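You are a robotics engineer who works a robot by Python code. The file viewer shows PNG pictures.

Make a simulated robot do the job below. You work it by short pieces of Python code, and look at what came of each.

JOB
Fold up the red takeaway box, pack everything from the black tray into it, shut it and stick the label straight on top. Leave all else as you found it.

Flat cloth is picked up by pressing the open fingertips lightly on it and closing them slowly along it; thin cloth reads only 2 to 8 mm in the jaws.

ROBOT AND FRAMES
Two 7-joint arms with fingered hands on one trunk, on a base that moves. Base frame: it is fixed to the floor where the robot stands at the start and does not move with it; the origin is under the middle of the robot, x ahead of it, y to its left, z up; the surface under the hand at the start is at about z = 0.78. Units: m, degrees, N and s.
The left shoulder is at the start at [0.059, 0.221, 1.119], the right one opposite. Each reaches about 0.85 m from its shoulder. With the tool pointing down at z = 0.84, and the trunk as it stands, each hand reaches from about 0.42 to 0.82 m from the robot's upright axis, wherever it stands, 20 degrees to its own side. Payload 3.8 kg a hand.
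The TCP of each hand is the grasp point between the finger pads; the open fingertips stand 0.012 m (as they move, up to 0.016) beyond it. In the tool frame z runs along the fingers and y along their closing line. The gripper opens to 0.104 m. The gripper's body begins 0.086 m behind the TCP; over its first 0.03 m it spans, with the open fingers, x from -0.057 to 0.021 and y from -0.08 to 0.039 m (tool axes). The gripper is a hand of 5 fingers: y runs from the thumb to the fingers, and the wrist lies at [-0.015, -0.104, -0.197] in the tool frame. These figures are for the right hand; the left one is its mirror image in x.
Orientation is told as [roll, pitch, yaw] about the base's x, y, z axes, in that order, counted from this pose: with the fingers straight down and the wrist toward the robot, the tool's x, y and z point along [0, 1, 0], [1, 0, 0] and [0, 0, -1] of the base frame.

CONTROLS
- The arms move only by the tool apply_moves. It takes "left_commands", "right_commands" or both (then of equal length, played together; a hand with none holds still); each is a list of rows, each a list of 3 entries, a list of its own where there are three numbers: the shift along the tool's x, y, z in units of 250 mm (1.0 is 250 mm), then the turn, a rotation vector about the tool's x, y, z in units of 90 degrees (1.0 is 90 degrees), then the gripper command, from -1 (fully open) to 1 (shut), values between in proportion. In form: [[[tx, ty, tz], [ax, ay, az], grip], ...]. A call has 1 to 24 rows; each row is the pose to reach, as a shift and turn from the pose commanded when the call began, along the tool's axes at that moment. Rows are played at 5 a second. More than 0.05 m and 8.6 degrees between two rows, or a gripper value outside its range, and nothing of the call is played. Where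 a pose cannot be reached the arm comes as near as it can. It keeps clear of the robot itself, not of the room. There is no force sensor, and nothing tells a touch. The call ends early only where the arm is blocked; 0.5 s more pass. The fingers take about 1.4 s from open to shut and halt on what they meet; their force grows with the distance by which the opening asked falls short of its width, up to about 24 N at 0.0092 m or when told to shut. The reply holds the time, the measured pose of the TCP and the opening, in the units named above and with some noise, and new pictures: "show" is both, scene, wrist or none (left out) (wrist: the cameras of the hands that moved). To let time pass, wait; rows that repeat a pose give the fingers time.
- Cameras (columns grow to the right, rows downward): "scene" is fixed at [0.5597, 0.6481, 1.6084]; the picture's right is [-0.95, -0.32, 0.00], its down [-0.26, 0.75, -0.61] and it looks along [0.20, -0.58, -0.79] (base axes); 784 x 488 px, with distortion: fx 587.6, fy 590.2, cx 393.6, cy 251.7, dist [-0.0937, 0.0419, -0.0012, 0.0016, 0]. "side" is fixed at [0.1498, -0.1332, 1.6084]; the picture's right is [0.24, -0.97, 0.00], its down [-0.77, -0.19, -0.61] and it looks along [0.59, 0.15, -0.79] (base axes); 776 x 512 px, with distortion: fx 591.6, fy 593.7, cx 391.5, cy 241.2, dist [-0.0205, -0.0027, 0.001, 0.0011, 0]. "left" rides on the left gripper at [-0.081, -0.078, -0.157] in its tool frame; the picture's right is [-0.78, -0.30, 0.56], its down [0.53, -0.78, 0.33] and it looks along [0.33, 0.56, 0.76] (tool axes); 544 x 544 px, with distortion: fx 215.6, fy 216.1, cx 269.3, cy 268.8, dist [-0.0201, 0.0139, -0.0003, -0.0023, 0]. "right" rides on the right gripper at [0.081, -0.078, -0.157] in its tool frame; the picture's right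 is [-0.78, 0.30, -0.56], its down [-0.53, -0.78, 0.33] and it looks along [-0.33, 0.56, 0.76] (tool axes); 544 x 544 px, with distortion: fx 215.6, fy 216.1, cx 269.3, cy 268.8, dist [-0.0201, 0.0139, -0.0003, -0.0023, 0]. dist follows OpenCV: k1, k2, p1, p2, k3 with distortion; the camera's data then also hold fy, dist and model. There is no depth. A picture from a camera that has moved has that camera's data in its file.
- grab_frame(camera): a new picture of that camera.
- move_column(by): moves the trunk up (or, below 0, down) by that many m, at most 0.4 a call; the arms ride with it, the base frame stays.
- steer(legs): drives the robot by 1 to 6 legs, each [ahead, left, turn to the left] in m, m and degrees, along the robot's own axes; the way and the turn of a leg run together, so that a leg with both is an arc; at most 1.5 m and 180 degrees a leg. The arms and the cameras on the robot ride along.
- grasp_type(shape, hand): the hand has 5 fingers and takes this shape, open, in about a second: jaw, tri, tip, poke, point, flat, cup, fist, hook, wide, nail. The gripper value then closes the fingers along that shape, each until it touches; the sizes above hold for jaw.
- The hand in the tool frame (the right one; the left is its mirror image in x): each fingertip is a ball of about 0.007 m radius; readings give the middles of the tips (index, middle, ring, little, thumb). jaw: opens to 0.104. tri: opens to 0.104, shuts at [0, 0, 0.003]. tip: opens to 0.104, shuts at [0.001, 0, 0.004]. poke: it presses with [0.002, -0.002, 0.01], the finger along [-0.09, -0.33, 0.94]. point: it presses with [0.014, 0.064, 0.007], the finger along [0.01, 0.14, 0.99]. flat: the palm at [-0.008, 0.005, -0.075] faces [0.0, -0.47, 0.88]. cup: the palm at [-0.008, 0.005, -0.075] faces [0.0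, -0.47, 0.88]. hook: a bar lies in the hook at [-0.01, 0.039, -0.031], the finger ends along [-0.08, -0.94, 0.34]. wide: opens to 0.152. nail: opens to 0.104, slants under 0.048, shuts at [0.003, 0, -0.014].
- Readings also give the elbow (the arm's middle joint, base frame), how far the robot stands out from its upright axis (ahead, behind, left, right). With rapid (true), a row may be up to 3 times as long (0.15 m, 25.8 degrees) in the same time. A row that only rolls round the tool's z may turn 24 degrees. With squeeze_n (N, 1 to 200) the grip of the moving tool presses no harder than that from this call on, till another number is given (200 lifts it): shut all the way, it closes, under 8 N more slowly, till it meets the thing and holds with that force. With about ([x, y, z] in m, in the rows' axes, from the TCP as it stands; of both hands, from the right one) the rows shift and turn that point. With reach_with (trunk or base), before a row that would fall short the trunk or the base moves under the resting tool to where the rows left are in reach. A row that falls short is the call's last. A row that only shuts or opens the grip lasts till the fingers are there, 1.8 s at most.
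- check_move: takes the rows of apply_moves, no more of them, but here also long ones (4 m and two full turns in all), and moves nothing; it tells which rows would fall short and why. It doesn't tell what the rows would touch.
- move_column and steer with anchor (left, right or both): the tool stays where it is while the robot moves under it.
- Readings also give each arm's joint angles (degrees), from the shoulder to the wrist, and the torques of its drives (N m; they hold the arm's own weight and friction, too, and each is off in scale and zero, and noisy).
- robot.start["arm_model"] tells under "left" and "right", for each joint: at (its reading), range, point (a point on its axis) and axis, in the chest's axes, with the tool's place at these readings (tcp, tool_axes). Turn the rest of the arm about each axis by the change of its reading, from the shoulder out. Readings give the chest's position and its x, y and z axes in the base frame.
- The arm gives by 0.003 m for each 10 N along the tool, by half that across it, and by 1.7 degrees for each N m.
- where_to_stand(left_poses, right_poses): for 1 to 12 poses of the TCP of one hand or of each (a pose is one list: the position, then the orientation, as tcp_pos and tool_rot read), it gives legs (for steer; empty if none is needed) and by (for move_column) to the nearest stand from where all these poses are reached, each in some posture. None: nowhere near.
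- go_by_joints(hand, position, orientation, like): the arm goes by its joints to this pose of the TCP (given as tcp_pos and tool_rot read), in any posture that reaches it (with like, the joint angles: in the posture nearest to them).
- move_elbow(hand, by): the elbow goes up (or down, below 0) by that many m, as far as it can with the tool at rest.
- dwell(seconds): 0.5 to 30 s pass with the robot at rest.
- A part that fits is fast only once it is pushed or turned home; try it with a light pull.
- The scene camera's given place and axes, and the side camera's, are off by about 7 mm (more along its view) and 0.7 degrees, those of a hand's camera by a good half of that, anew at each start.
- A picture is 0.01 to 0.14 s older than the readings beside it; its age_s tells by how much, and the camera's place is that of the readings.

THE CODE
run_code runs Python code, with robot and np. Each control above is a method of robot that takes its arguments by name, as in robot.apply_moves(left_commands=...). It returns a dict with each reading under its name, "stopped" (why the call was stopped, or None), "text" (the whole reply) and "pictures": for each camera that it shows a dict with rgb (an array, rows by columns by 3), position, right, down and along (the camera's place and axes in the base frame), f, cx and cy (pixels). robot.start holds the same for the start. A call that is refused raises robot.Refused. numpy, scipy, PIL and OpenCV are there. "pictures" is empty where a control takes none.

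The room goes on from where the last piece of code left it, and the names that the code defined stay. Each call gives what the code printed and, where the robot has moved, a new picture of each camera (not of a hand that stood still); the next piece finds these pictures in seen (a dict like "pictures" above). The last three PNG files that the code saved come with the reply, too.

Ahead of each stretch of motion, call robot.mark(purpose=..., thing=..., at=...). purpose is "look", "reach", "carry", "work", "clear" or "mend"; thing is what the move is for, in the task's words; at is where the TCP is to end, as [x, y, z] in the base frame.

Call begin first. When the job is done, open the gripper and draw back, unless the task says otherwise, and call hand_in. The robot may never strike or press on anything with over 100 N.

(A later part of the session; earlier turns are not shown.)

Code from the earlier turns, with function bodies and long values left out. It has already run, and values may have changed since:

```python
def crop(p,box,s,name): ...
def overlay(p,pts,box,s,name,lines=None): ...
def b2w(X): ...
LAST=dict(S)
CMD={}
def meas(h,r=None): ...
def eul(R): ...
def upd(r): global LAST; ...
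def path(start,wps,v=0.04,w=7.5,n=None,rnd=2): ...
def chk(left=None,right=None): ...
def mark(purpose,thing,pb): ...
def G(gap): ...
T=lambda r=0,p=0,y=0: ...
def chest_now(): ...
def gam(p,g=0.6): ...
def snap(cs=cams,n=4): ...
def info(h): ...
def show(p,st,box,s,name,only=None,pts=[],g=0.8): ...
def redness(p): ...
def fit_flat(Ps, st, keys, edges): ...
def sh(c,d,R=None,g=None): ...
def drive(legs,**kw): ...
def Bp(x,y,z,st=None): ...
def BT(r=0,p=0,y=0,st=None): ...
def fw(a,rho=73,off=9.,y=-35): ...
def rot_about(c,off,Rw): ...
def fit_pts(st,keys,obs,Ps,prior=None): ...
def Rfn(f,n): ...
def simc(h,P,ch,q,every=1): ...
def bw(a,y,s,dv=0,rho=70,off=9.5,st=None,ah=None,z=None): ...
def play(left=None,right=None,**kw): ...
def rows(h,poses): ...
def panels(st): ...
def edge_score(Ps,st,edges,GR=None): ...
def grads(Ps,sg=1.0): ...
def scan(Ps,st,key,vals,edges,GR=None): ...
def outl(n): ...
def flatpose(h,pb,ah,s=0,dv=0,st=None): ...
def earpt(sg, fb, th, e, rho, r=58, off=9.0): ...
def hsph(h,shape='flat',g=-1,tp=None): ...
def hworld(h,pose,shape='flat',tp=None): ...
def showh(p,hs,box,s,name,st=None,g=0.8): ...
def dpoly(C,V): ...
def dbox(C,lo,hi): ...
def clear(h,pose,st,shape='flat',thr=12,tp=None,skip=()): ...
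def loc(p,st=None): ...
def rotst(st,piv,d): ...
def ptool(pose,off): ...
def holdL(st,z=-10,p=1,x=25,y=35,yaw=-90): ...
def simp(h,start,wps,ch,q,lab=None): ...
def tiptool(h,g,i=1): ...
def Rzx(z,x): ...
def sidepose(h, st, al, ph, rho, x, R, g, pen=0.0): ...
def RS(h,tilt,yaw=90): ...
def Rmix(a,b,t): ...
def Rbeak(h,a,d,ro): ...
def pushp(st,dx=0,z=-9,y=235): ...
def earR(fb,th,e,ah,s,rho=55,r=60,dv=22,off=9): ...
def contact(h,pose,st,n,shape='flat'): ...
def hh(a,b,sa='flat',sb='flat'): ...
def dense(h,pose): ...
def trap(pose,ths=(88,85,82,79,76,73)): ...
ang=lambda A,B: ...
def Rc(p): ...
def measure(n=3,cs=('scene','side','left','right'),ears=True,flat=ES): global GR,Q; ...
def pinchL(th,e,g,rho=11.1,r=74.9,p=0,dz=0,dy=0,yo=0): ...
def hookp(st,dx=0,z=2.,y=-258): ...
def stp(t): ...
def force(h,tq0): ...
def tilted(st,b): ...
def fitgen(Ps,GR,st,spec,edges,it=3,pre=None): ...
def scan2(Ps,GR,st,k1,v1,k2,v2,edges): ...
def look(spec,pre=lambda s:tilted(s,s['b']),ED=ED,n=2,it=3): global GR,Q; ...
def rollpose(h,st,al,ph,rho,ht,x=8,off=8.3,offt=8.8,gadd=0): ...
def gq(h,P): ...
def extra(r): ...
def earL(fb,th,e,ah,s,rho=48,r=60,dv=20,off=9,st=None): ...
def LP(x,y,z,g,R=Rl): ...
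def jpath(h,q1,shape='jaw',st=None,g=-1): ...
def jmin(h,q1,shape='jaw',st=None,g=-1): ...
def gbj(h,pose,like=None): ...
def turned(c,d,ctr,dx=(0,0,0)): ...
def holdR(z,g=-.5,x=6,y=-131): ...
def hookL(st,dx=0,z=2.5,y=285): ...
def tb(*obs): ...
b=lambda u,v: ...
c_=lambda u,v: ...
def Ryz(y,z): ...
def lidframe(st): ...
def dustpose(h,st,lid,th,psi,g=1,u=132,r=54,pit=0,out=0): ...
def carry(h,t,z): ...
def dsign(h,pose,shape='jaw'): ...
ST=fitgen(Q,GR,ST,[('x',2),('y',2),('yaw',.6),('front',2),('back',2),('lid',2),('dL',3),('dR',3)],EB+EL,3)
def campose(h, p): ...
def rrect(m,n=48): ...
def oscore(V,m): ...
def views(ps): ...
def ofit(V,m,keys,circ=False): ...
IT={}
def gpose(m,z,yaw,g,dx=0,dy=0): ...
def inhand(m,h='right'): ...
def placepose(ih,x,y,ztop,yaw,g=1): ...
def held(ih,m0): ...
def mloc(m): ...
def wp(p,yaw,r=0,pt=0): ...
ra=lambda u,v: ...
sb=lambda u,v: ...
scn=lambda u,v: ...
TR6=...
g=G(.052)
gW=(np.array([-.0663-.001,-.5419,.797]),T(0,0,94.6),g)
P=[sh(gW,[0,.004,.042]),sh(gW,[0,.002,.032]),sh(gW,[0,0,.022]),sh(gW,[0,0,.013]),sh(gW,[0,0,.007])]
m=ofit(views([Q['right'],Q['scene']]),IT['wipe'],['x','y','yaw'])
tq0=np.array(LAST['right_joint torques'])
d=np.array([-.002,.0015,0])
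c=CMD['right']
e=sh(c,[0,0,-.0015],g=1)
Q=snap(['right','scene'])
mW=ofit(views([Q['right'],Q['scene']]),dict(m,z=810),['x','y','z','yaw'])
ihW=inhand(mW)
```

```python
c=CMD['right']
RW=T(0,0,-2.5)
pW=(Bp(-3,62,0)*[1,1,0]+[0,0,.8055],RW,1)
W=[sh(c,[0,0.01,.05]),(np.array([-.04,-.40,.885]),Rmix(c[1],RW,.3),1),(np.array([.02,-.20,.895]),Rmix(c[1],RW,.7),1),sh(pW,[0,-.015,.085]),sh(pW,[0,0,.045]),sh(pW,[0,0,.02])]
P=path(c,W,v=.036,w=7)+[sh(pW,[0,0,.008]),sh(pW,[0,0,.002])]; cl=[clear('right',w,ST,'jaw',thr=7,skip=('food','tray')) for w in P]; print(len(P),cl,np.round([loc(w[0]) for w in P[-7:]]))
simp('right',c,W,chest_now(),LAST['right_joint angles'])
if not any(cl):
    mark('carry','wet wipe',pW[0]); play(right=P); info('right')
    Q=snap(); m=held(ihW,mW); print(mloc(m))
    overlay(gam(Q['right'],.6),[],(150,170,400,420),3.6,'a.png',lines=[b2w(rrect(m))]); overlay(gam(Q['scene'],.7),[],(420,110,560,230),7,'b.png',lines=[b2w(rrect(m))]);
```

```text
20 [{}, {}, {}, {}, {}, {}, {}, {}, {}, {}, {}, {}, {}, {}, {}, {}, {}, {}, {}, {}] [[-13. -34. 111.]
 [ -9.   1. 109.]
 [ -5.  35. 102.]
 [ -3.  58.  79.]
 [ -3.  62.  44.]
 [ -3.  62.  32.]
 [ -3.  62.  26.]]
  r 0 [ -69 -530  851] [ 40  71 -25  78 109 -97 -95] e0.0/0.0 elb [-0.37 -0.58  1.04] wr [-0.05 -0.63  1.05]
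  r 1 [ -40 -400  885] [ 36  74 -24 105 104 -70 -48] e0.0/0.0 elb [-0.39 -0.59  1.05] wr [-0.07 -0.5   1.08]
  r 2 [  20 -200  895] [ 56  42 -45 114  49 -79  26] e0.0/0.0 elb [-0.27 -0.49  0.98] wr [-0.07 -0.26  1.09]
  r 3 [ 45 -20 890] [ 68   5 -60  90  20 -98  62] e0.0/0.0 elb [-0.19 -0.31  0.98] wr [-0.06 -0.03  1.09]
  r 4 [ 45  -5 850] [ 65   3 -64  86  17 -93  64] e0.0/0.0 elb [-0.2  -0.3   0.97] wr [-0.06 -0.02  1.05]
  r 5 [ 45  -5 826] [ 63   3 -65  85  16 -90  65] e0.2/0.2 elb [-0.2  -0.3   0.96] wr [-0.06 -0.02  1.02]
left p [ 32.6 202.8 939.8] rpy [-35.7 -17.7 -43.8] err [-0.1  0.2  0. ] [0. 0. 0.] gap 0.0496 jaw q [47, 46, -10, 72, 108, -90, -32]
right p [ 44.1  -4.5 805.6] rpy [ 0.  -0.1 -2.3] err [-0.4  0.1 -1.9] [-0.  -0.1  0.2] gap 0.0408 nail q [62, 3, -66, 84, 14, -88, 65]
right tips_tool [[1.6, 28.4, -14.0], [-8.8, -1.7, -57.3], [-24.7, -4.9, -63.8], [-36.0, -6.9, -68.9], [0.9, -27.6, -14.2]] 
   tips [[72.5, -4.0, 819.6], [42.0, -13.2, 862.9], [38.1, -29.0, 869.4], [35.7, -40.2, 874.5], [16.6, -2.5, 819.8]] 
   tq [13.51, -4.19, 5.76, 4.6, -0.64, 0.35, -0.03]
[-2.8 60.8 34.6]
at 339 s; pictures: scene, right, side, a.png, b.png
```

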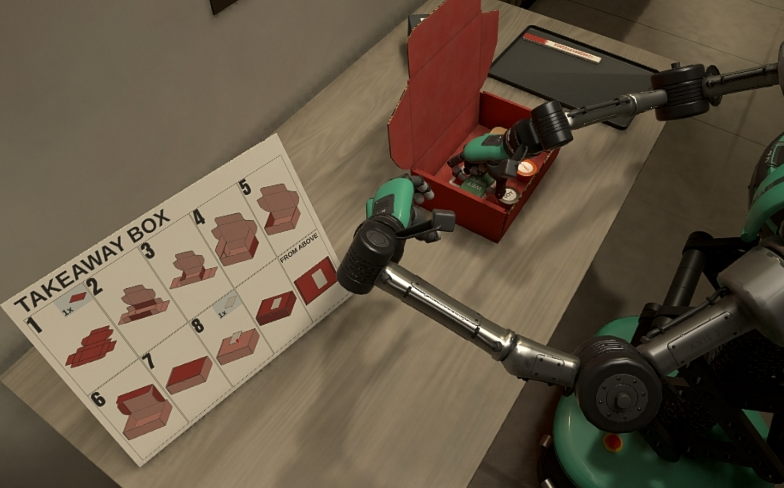

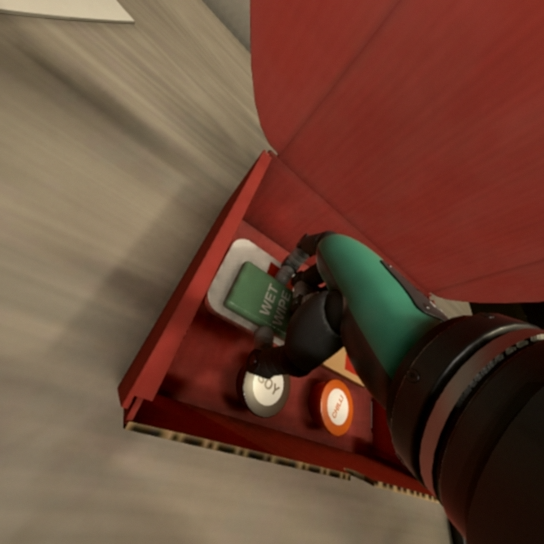

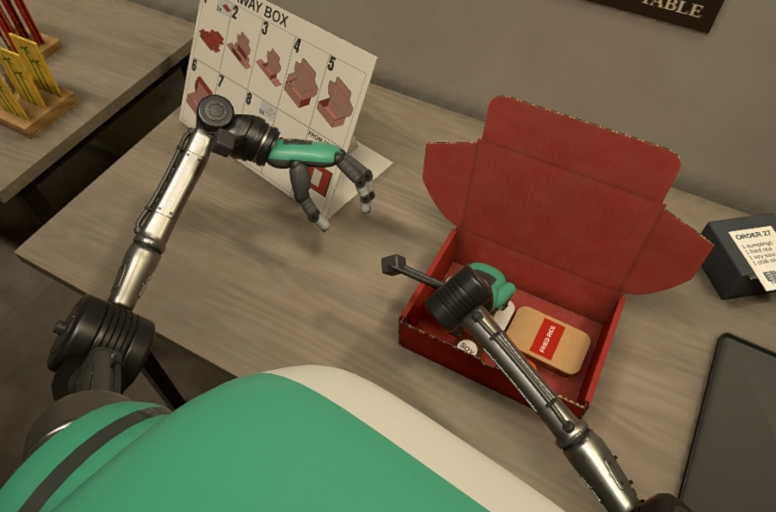

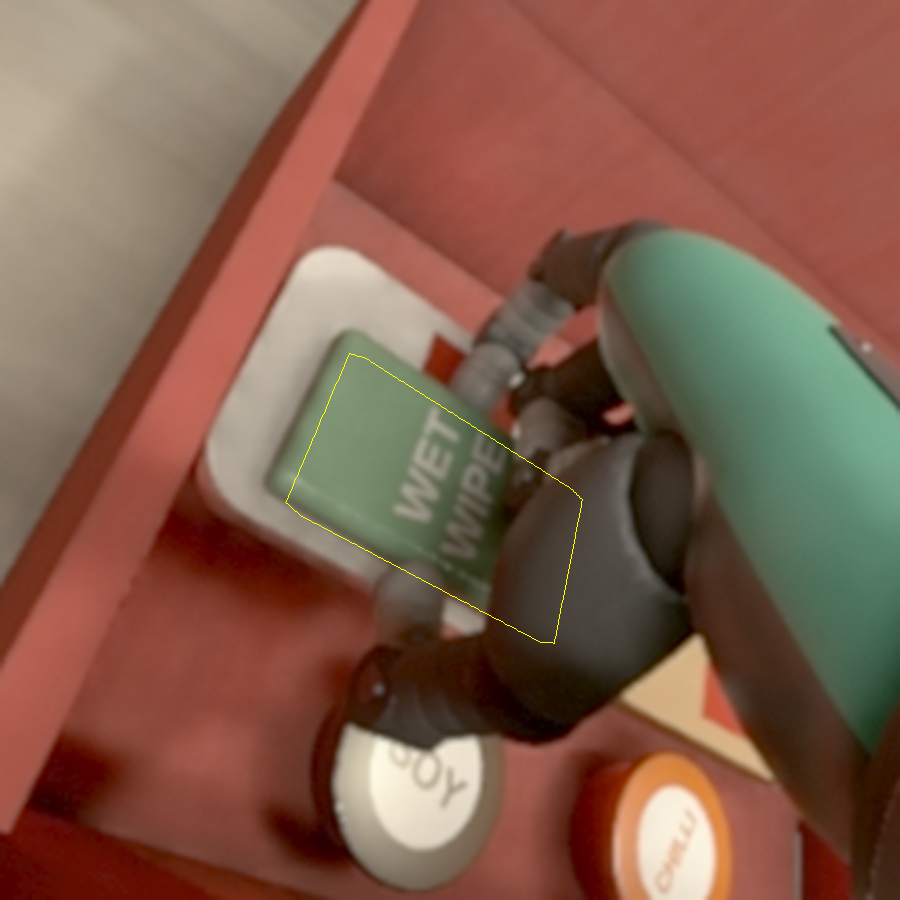

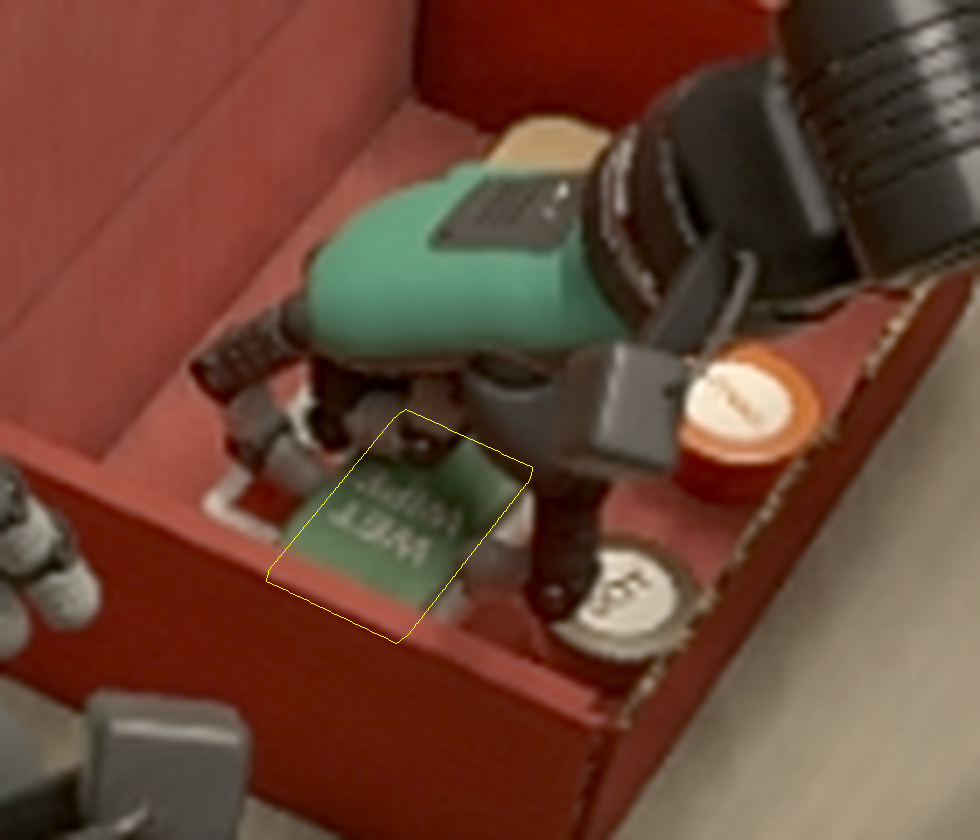

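```python
c=CMD['right']; g=G(.054)
mark('clear','wet wipe',c[0]+[0,0,.08])
play(right=[sh(c,[0,0,0],g=G(.048)),sh(c,[0,0,.002],g=g),sh(c,[0,0,.004],g=g),sh(c,[0,0,.006],g=g)])
if LAST['right_finger_gap']<.047: upd(robot.dwell(seconds=.5))
c=CMD['right']; g2=G(.034)
RK=T(0,0,-88.3); gK=(np.array([.0981,-.5596,.779]),RK,g2); preK=sh(gK,[0,0,.035])
W=[sh(c,[0,0,.045]),sh(c,[-.003,-.03,.085]),(np.array([.04,-.25,.895]),Rmix(c[1],RK,.3),g2),(np.array([.07,-.48,.88]),Rmix(c[1],RK,.75),g2),sh(gK,[0,0,.07]),preK]
P=gq('right',path(c,W,v=.045,w=8)); cl=[clear('right',w,ST,'jaw',thr=8,skip=('table','base','food')) for w in P]; print(len(P),cl)
simp('right',c,W+[gK],chest_now(),LAST['right_joint angles'])
r=chk(right=P+[gK])
```

```text
left p [ 32.6 202.7 939.9] rpy [-35.7 -17.7 -43.8] err [-0.1  0.1  0.1] [0. 0. 0.] gap 0.0496 jaw q [47, 46, -10, 72, 108, -90, -32]
right p [ 44.1  -3.9 811.5] rpy [ 0.   0.  -2.2] err [-0.5  0.7 -2. ] [0.  0.  0.3] gap 0.0541 nail q [62, 4, -65, 84, 15, -89, 65]
15 [{}, {}, {}, {}, {}, {}, {}, {}, {}, {}, {}, {}, {}, {}, {}]
  r 0 [ 45  -5 858] [ 65   3 -62  86  17 -94  64] e0.0/0.0 elb [-0.2  -0.3   0.97] wr [-0.06 -0.02  1.06]
  r 1 [ 42 -35 898] [ 67   7 -59  93  20 -99  61] e0.0/0.0 elb [-0.19 -0.32  0.98] wr [-0.06 -0.05  1.1 ]
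  r 2 [  40 -250  895] [  57   33  -46  111   21 -108   70] e0.0/0.0 elb [-0.25 -0.45  0.96] wr [-0.06 -0.21  1.09]
  r 3 [  70 -480  880] [  54   45  -33   92   20 -107   80] e0.0/0.0 elb [-0.28 -0.51  0.98] wr [ 0.02 -0.39  1.08]
  r 4 [  98 -560  849] [  62   38  -34   66   13 -104   88] e0.0/0.0 elb [-0.24 -0.48  1.  ] wr [ 0.08 -0.46  1.05]
  r 5 [  98 -560  814] [  60   37  -35   63   12 -100   90] e0.0/0.0 elb [-0.25 -0.48  0.98] wr [ 0.08 -0.46  1.01]
  r 6 [  98 -560  779] [ 58  36 -35  60  12 -96  92] e0.0/0.0 elb [-0.25 -0.47  0.98] wr [ 0.08 -0.46  0.98]
every row is in reach
right fingertips at the last pose, as now bent (base frame): [[0.553, -0.723, 0.789], [0.552, -0.683, 0.827], [0.538, -0.676, 0.836], [0.526, -0.673, 0.842], [0.568, -0.655, 0.79]]
at 341 s; pictures: scene, right, side
```

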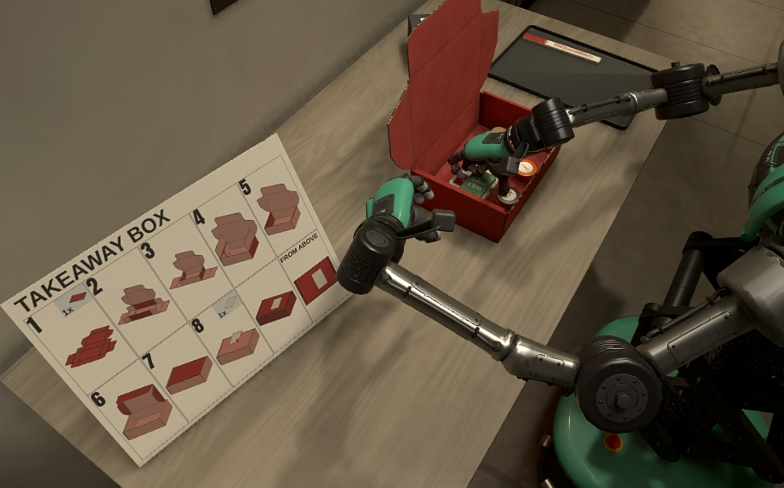

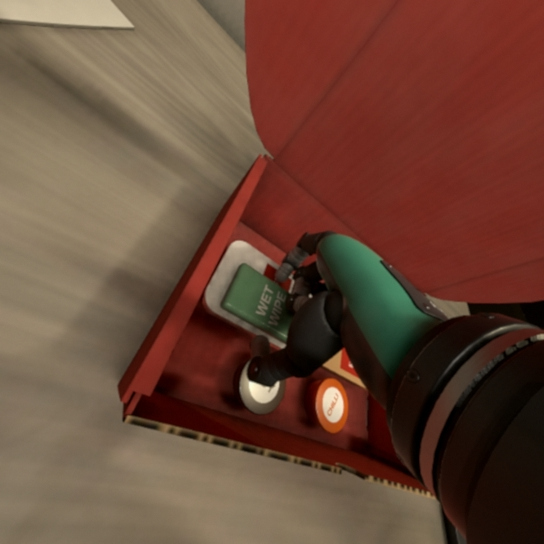

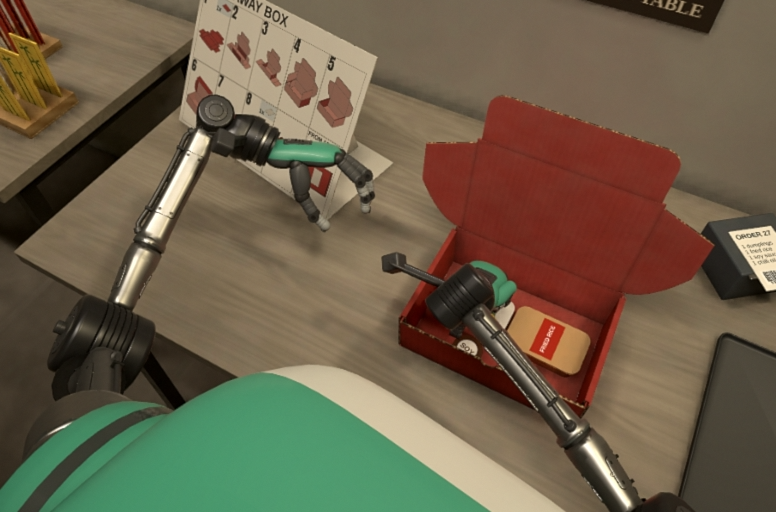

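```python
P=[(p,R,(g if i<3 else g2)) for i,(p,R,_) in enumerate(P)]
mark('reach','chopsticks',gK[0]); play(right=P); info('right')
Q=snap(); TR7=Q
VV=views([Q['right'],Q['scene'],TR6['right'],TR6['scene']])
IT['chop']=ofit(VV,IT['chop'],['x','y','z','yaw','a','b'])
IT['wipeB']=ofit(views([Q['side'],Q['scene']]),dict(mW,x=45,y=-5,z=817,yaw=90),['x','y','z','yaw']); print(mloc(IT['wipeB']))
overlay(gam(Q['right'],.6),[],(100,100,460,500),2.4,'a.png',lines=[b2w(rrect(IT['chop']))])
overlay(gam(Q['side'],.8),[],(380,200,660,440),3.5,'b.png',lines=[b2w(rrect(IT[k])) for k in ('riceB','dumpB','soyB','chilB','wipeB')]);
```

```text
left p [ 32.8 202.4 940. ] rpy [-35.7 -17.6 -43.8] err [ 0.1 -0.2  0.2] [ 0.1  0.1 -0. ] gap 0.0496 jaw q [47, 46, -10, 72, 108, -90, -32]
right p [  97.7 -562.2  815.9] rpy [  0.    0.  -88.3] err [-0.4 -2.6  1.9] [0. 0. 0.] gap 0.0346 nail q [62, 40, -40, 64, 17, -100, 92]
right tips_tool [[2.5, 23.8, -13.8], [-8.6, -4.0, -46.6], [-24.9, -6.6, -55.4], [-36.2, -7.8, -62.3], [2.4, -24.6, -15.3]] 
   tips [[100.9, -585.9, 829.7], [88.9, -558.4, 862.5], [72.6, -556.3, 871.3], [61.2, -555.4, 878.2], [99.3, -537.5, 831.2]] 
   tq [13.9, 4.37, 4.87, 3.38, -0.82, -0.08, 0.04]
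{'x': 97.8, 'y': -560.2, 'z': 789.3, 'yaw': 1.2, 'a': 196.1, 'b': 22.3, 'rc': 1.0} 66.9
{'x': 45.3, 'y': -3.8, 'z': 820.8, 'yaw': 87.5, 'a': 77.2, 'b': 41.8, 'rc': 1.0} 31.9
[-2.2 62.8 39.3]
at 344 s; pictures: scene, right, side, a.png, b.png
```

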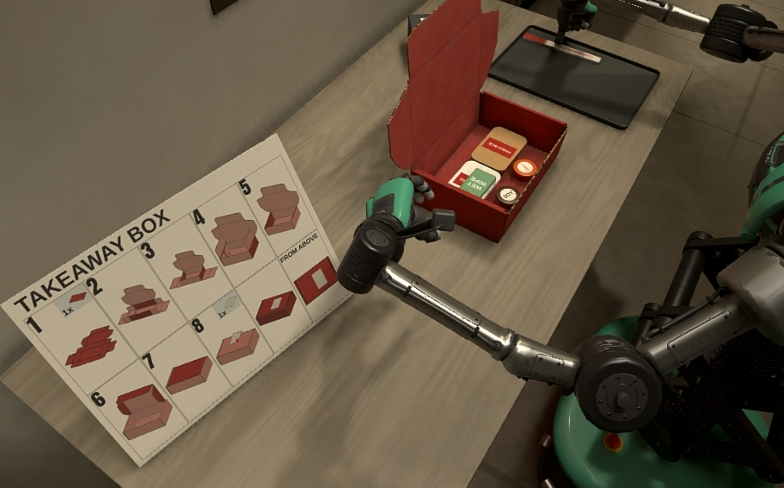

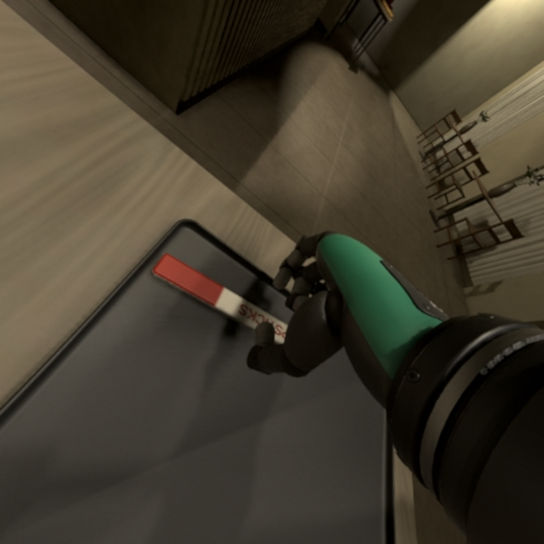

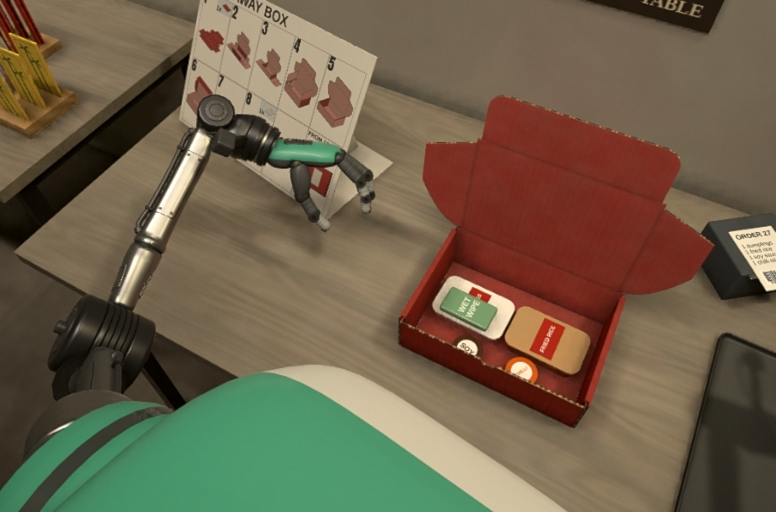

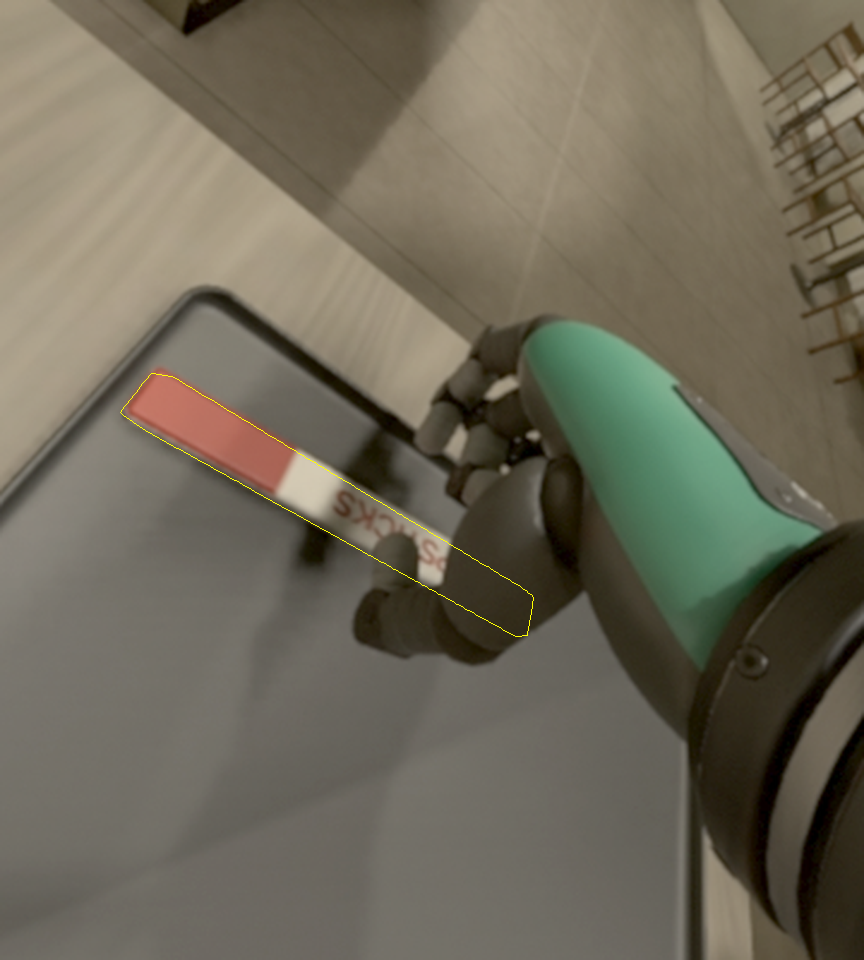

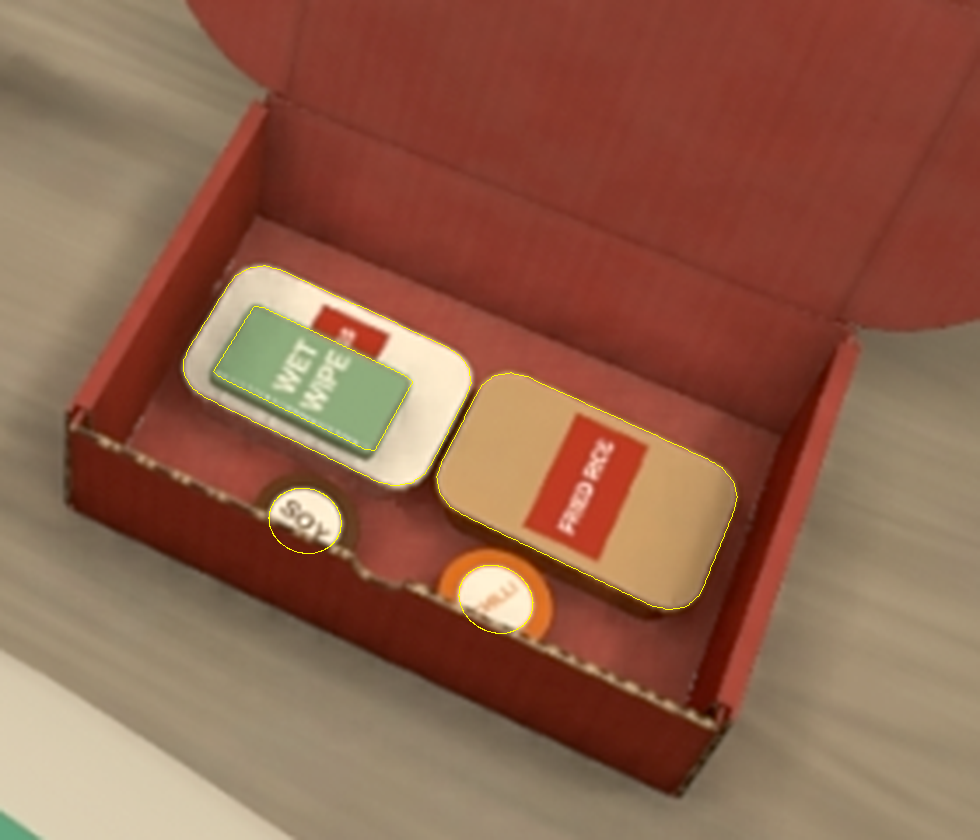

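```python
c=CMD['right']; tq0=np.array(LAST['right_joint torques']); d=np.array([-.002,.001,0])
play(right=[sh(c,d+[0,0,z]) for z in (-.014,-.026,-.034,-.039)]); info('right'); print(force('right',tq0))
Q=snap(['right','scene'])
overlay(gam(Q['right'],.5),[],(150,200,380,400),4.2,'a.png',lines=[b2w(rrect(IT['chop']))]); crop(gam(Q['scene'],.6),(520,10,610,80),10,'b.png');
```

```text
left p [ 32.6 202.6 939.9] rpy [-35.7 -17.7 -43.8] err [-0.1 -0.   0.1] [0. 0. 0.] gap 0.0496 jaw q [47, 46, -10, 72, 108, -90, -33]
right p [  99.  -556.6  777.1] rpy [  0.1  -0.3 -88.1] err [2.9 2.  2.1] [-0.3 -0.1  0.2] gap 0.0346 nail q [59, 38, -40, 61, 16, -95, 94]
right tips_tool [[2.5, 23.8, -13.8], [-8.6, -4.0, -46.6], [-24.9, -6.6, -55.4], [-36.2, -7.8, -62.3], [2.4, -24.6, -15.3]] 
   tips [[102.3, -580.3, 791.0], [90.2, -552.7, 823.7], [73.8, -550.6, 832.4], [62.5, -549.7, 839.3], [100.6, -531.9, 792.3]] 
   tq [14.23, 4.0, 4.84, 3.91, -0.74, -0.03, 0.04]
[-0.1  0.9  0.7]
at 345 s; pictures: scene, right, side, a.png, b.png
```

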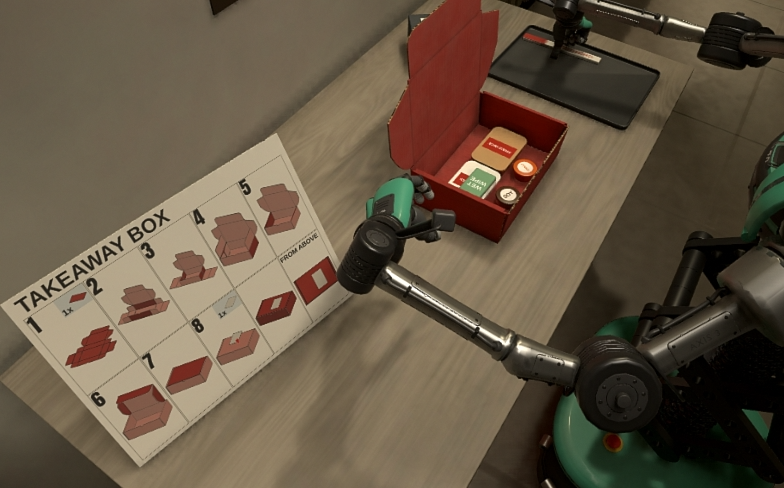

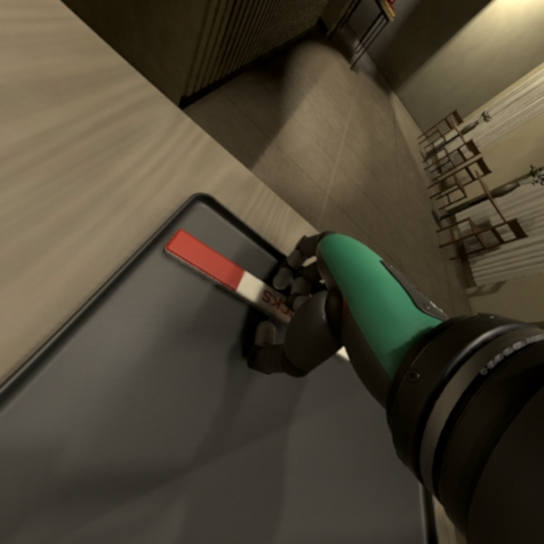

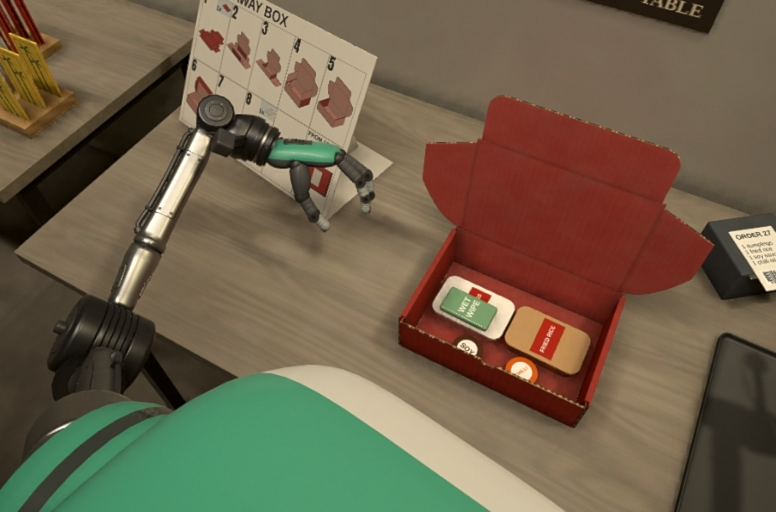

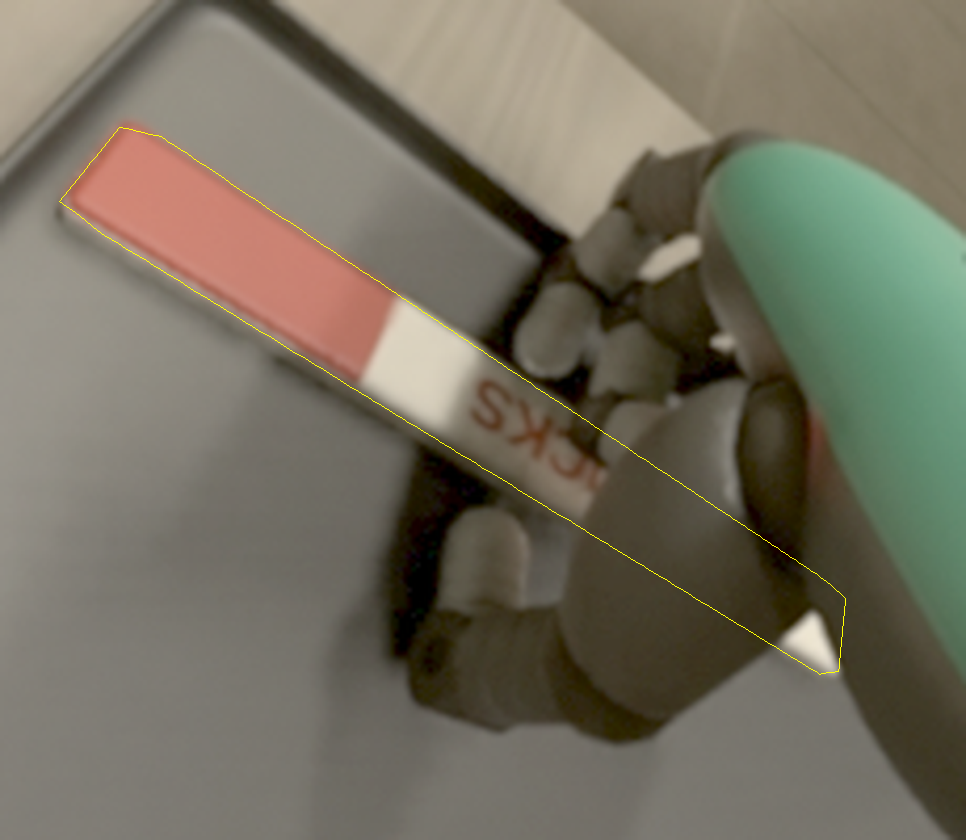

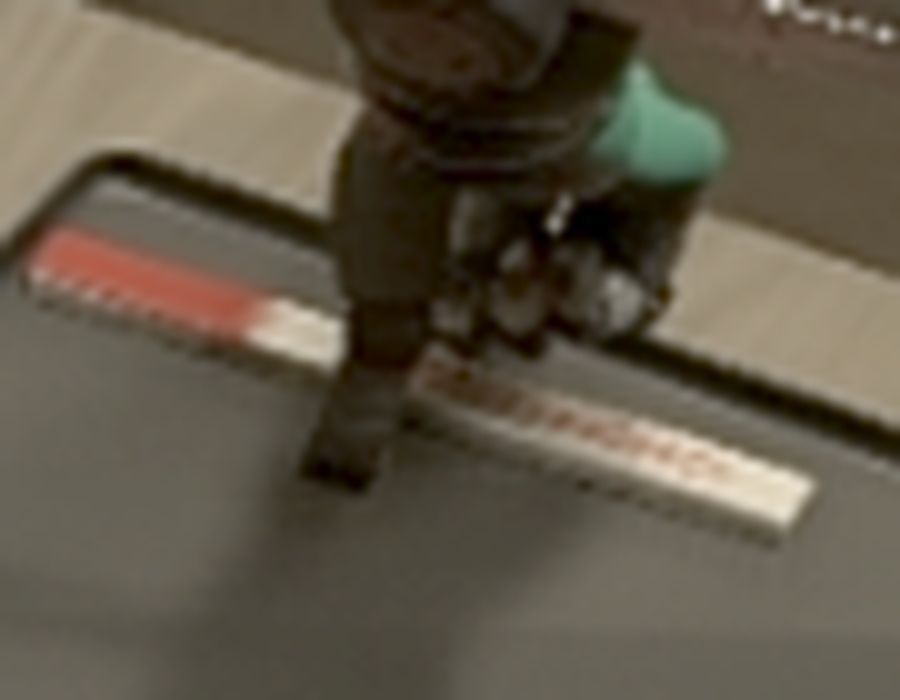

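```python
c=CMD['right']; e=sh(c,[-.0038,-.0036,-.0018])
play(right=[sh(c,[-.0038,-.0036,0]),e,sh(e,[0,0,0],g=1)],squeeze_n=5); info('right'); print(force('right',tq0)); e=CMD['right']
mark('carry','chopsticks',Bp(35,0,28))
play(right=[sh(e,[0,0,z]) for z in (.008,.016,.024)]); info('right')
Q=snap(['right','scene']); mK=ofit(views([Q['right'],Q['scene']]),dict(IT['chop'],z=812),['x','y','z','yaw']); ihK=inhand(mK); print(np.round(ihK[0]*1000,1))
overlay(gam(Q['right'],.5),[],(150,200,380,400),4.2,'a.png',lines=[b2w(rrect(mK))]); overlay(gam(Q['scene'],.6),[],(520,0,620,80),9,'b.png',lines=[b2w(rrect(mK))]);
```

```text
left p [ 32.4 202.8 939.9] rpy [-35.7 -17.7 -43.8] err [-0.3  0.1  0.1] [0. 0. 0.] gap 0.0496 jaw q [47, 46, -10, 72, 108, -90, -33]
right p [  94.3 -562.1  776.5] rpy [  0.3  -0.3 -88.2] err [2.  0.1 3.3] [-0.3 -0.3  0.1] gap 0.0251 nail q [59, 39, -40, 62, 16, -95, 94]
right tips_tool [[2.5, 17.2, -13.8], [-8.6, -4.0, -46.6], [-24.9, -6.6, -55.4], [-36.2, -7.8, -62.3], [2.4, -19.6, -15.6]] 
   tips [[97.3, -579.1, 790.4], [85.4, -558.1, 823.0], [68.9, -556.0, 831.7], [57.6, -555.1, 838.6], [96.0, -542.3, 792.0]] 
   tq [12.59, 3.77, 4.61, 3.06, -0.47, 0.11, -0.06]
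[ 0.7  0.1 -2.7]
left p [ 32.6 202.6 939.9] rpy [-35.7 -17.7 -43.8] err [-0.1 -0.   0.1] [0. 0. 0.] gap 0.0496 jaw q [47, 46, -10, 72, 108, -90, -32]
right p [  93.2 -563.1  799.4] rpy [  0.1  -0.4 -88.1] err [ 0.9 -0.9  2.2] [-0.4 -0.1  0.2] gap 0.0167 nail q [60, 40, -41, 64, 18, -98, 94]
right tips_tool [[3.1, 14.6, -12.8], [-9.0, -3.3, -53.6], [-23.8, -7.4, -61.7], [-36.4, -7.7, -66.7], [2.2, -17.1, -14.8]] 
   tips [[96.7, -577.5, 812.3], [83.9, -559.7, 853.0], [69.0, -556.1, 861.0], [56.4, -556.2, 866.0], [94.8, -545.8, 814.1]] 
   tq [14.68, 3.84, 5.35, 3.17, -0.78, -0.14, -0.03]
{'x': 97.3, 'y': -564.9, 'z': 807.8, 'yaw': 1.8, 'a': 196.1, 'b': 22.3, 'rc': 1.0} 23.3
[ 4.1  2.  -8.4]
at 348 s; pictures: scene, right, side, a.png, b.png
```

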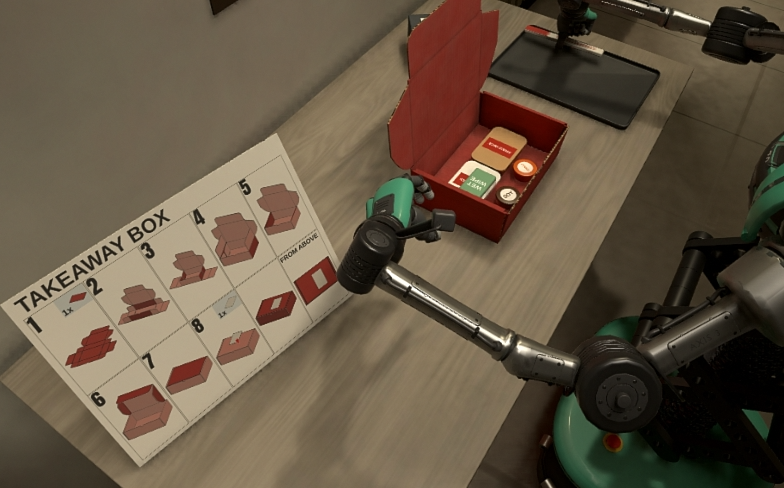

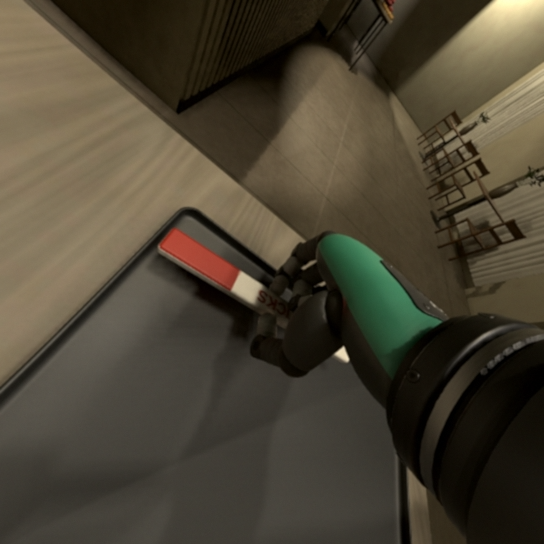

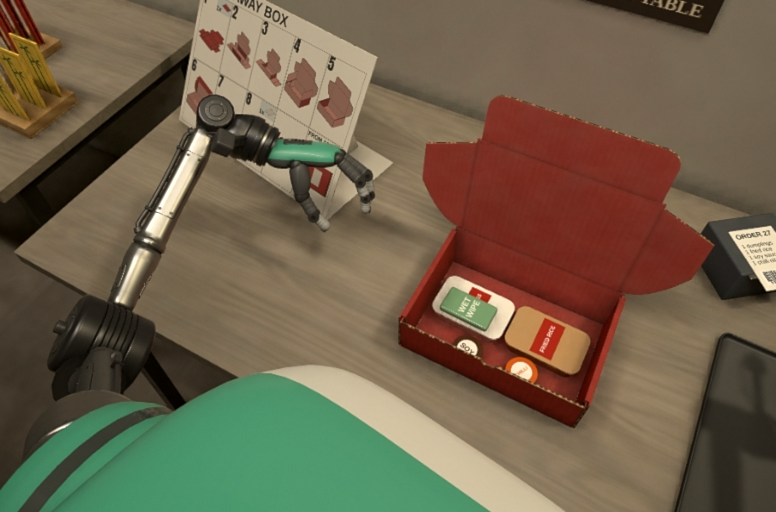

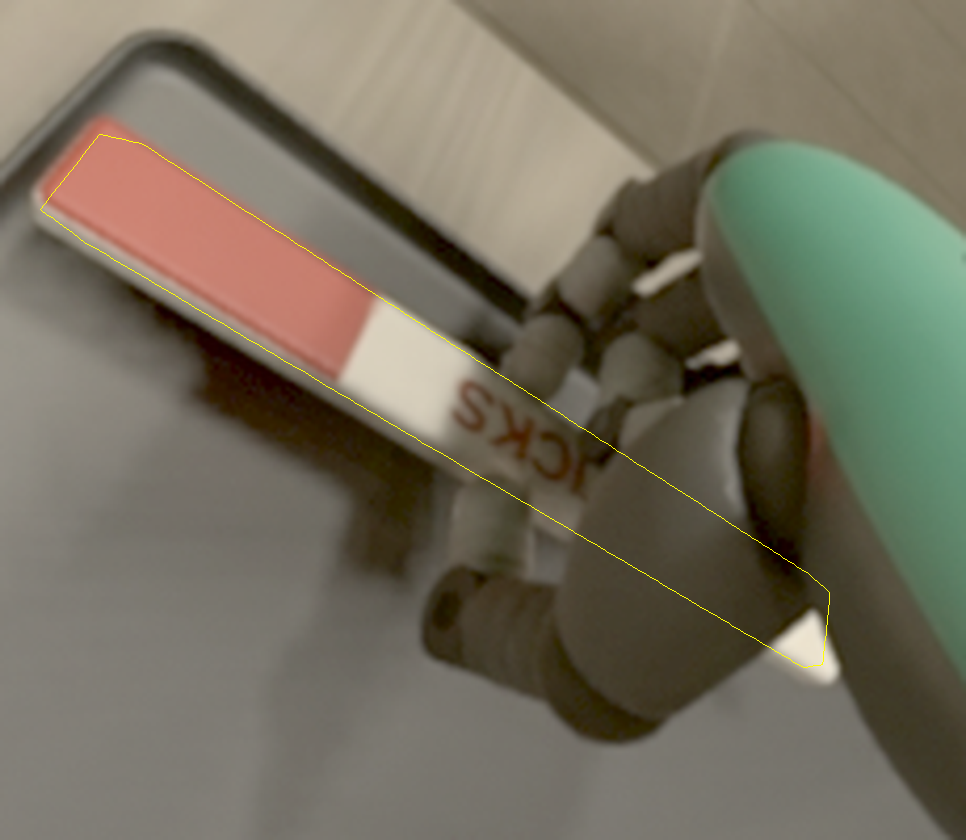

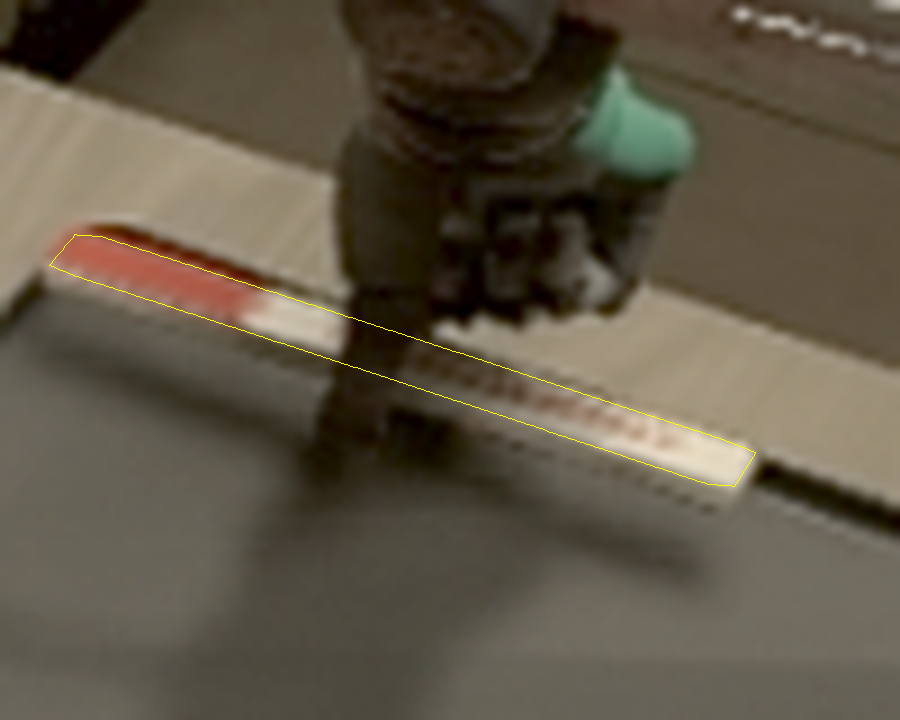

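```python
c=CMD['right']
RK2=T(0,0,-1.0)
pK=(Bp(37,-6,0)*[1,1,0]+[0,0,.804],RK2,1)
W=[sh(c,[-.005,0.01,.05]),(np.array([.05,-.45,.885]),Rmix(c[1],RK2,.5),1),(np.array([.05,-.28,.895]),Rmix(c[1],RK2,.92),1),sh(pK,[-.012,-.01,.09]),sh(pK,[-.002,0,.05]),sh(pK,[0,0,.022])]
P=path(c,W,v=.033,w=6.5)
def kclear(w):
    pts=np.array([w[0]+w[1]@np.array([x,y,z]) for x in np.linspace(-.096,.102,12) for y in (-.012,.012) for z in (-.006,-.013)]); pn=panels(ST)
    return min((round(dpoly(pts,pn[n]).min()*1000),n) for n in ('lid','dR','oR','iR','iL','back','front'))
cl=[clear('right',w,ST,'jaw',thr=5,skip=('food','tray')) for w in P]; print(len(P),cl,[kclear(w) for w in P])
if not any(cl) and min(kclear(w)[0] for w in P)>12:
    mark('carry','chopsticks',pK[0]); play(right=P); info('right')
    Q=snap(); m=held(ihK,mK); print(mloc(m),m['yaw']); m2=ofit(views([Q['right'],Q['side'],Q['scene']]),dict(m,z=m['z']+3,y=m['y']-2),['x','y','z','yaw']); print(mloc(m2))
    overlay(gam(Q['right'],.6),[],(60,130,420,450),2.6,'a.png',lines=[b2w(rrect(m2))]); overlay(gam(Q['side'],.8),[],(380,200,660,440),3.5,'b.png',lines=[b2w(rrect(m2))]);
```

```text
22 [{}, {}, {}, {}, {}, {}, {}, {}, {}, {}, {}, {}, {}, {}, {}, {}, {}, {}, {}, {}, {}, {}] [(291, 'dR'), (261, 'dR'), (233, 'dR'), (206, 'dR'), (181, 'dR'), (156, 'dR'), (132, 'dR'), (108, 'dR'), (88, 'dR'), (69, 'dR'), (52, 'dR'), (45, 'oR'), (34, 'iR'), (35, 'iR'), (35, 'iR'), (36, 'iR'), (36, 'iR'), (35, 'oR'), (32, 'iR'), (29, 'iR'), (28, 'iR'), (30, 'iR')]
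left p [ 32.7 202.6 939.9] rpy [-35.7 -17.7 -43.8] err [0.  0.  0.1] [0. 0. 0.] gap 0.0496 jaw q [47, 46, -9, 72, 108, -90, -32]
right p [ 84.  -73.2 827.6] rpy [-0.2  0.1 -0.8] err [-0.1 -0.4  1.6] [-0.2  0.1  0.2] gap 0.0163 nail q [64, 13, -61, 86, 21, -85, 58]
right tips_tool [[3.1, 14.6, -12.8], [-8.5, -2.5, -56.6], [-25.3, -6.2, -63.6], [-36.3, -6.2, -69.2], [2.2, -17.1, -14.8]] 
   tips [[98.7, -70.3, 840.4], [81.5, -81.5, 884.2], [77.6, -98.2, 891.3], [77.4, -109.2, 896.9], [67.0, -70.7, 842.4]] 
   tq [13.86, -2.19, 6.13, 4.33, -0.73, 0.48, 0.04]
[38.9 -2.3 54.4] 89.12011529708707
{'x': 84.4, 'y': -71.9, 'z': 840.0, 'yaw': 89.5, 'a': 196.1, 'b': 22.3, 'rc': 1.0} 33.5
[37.3 -5.1 58.5]
at 353 s; pictures: scene, right, side, a.png, b.png
```

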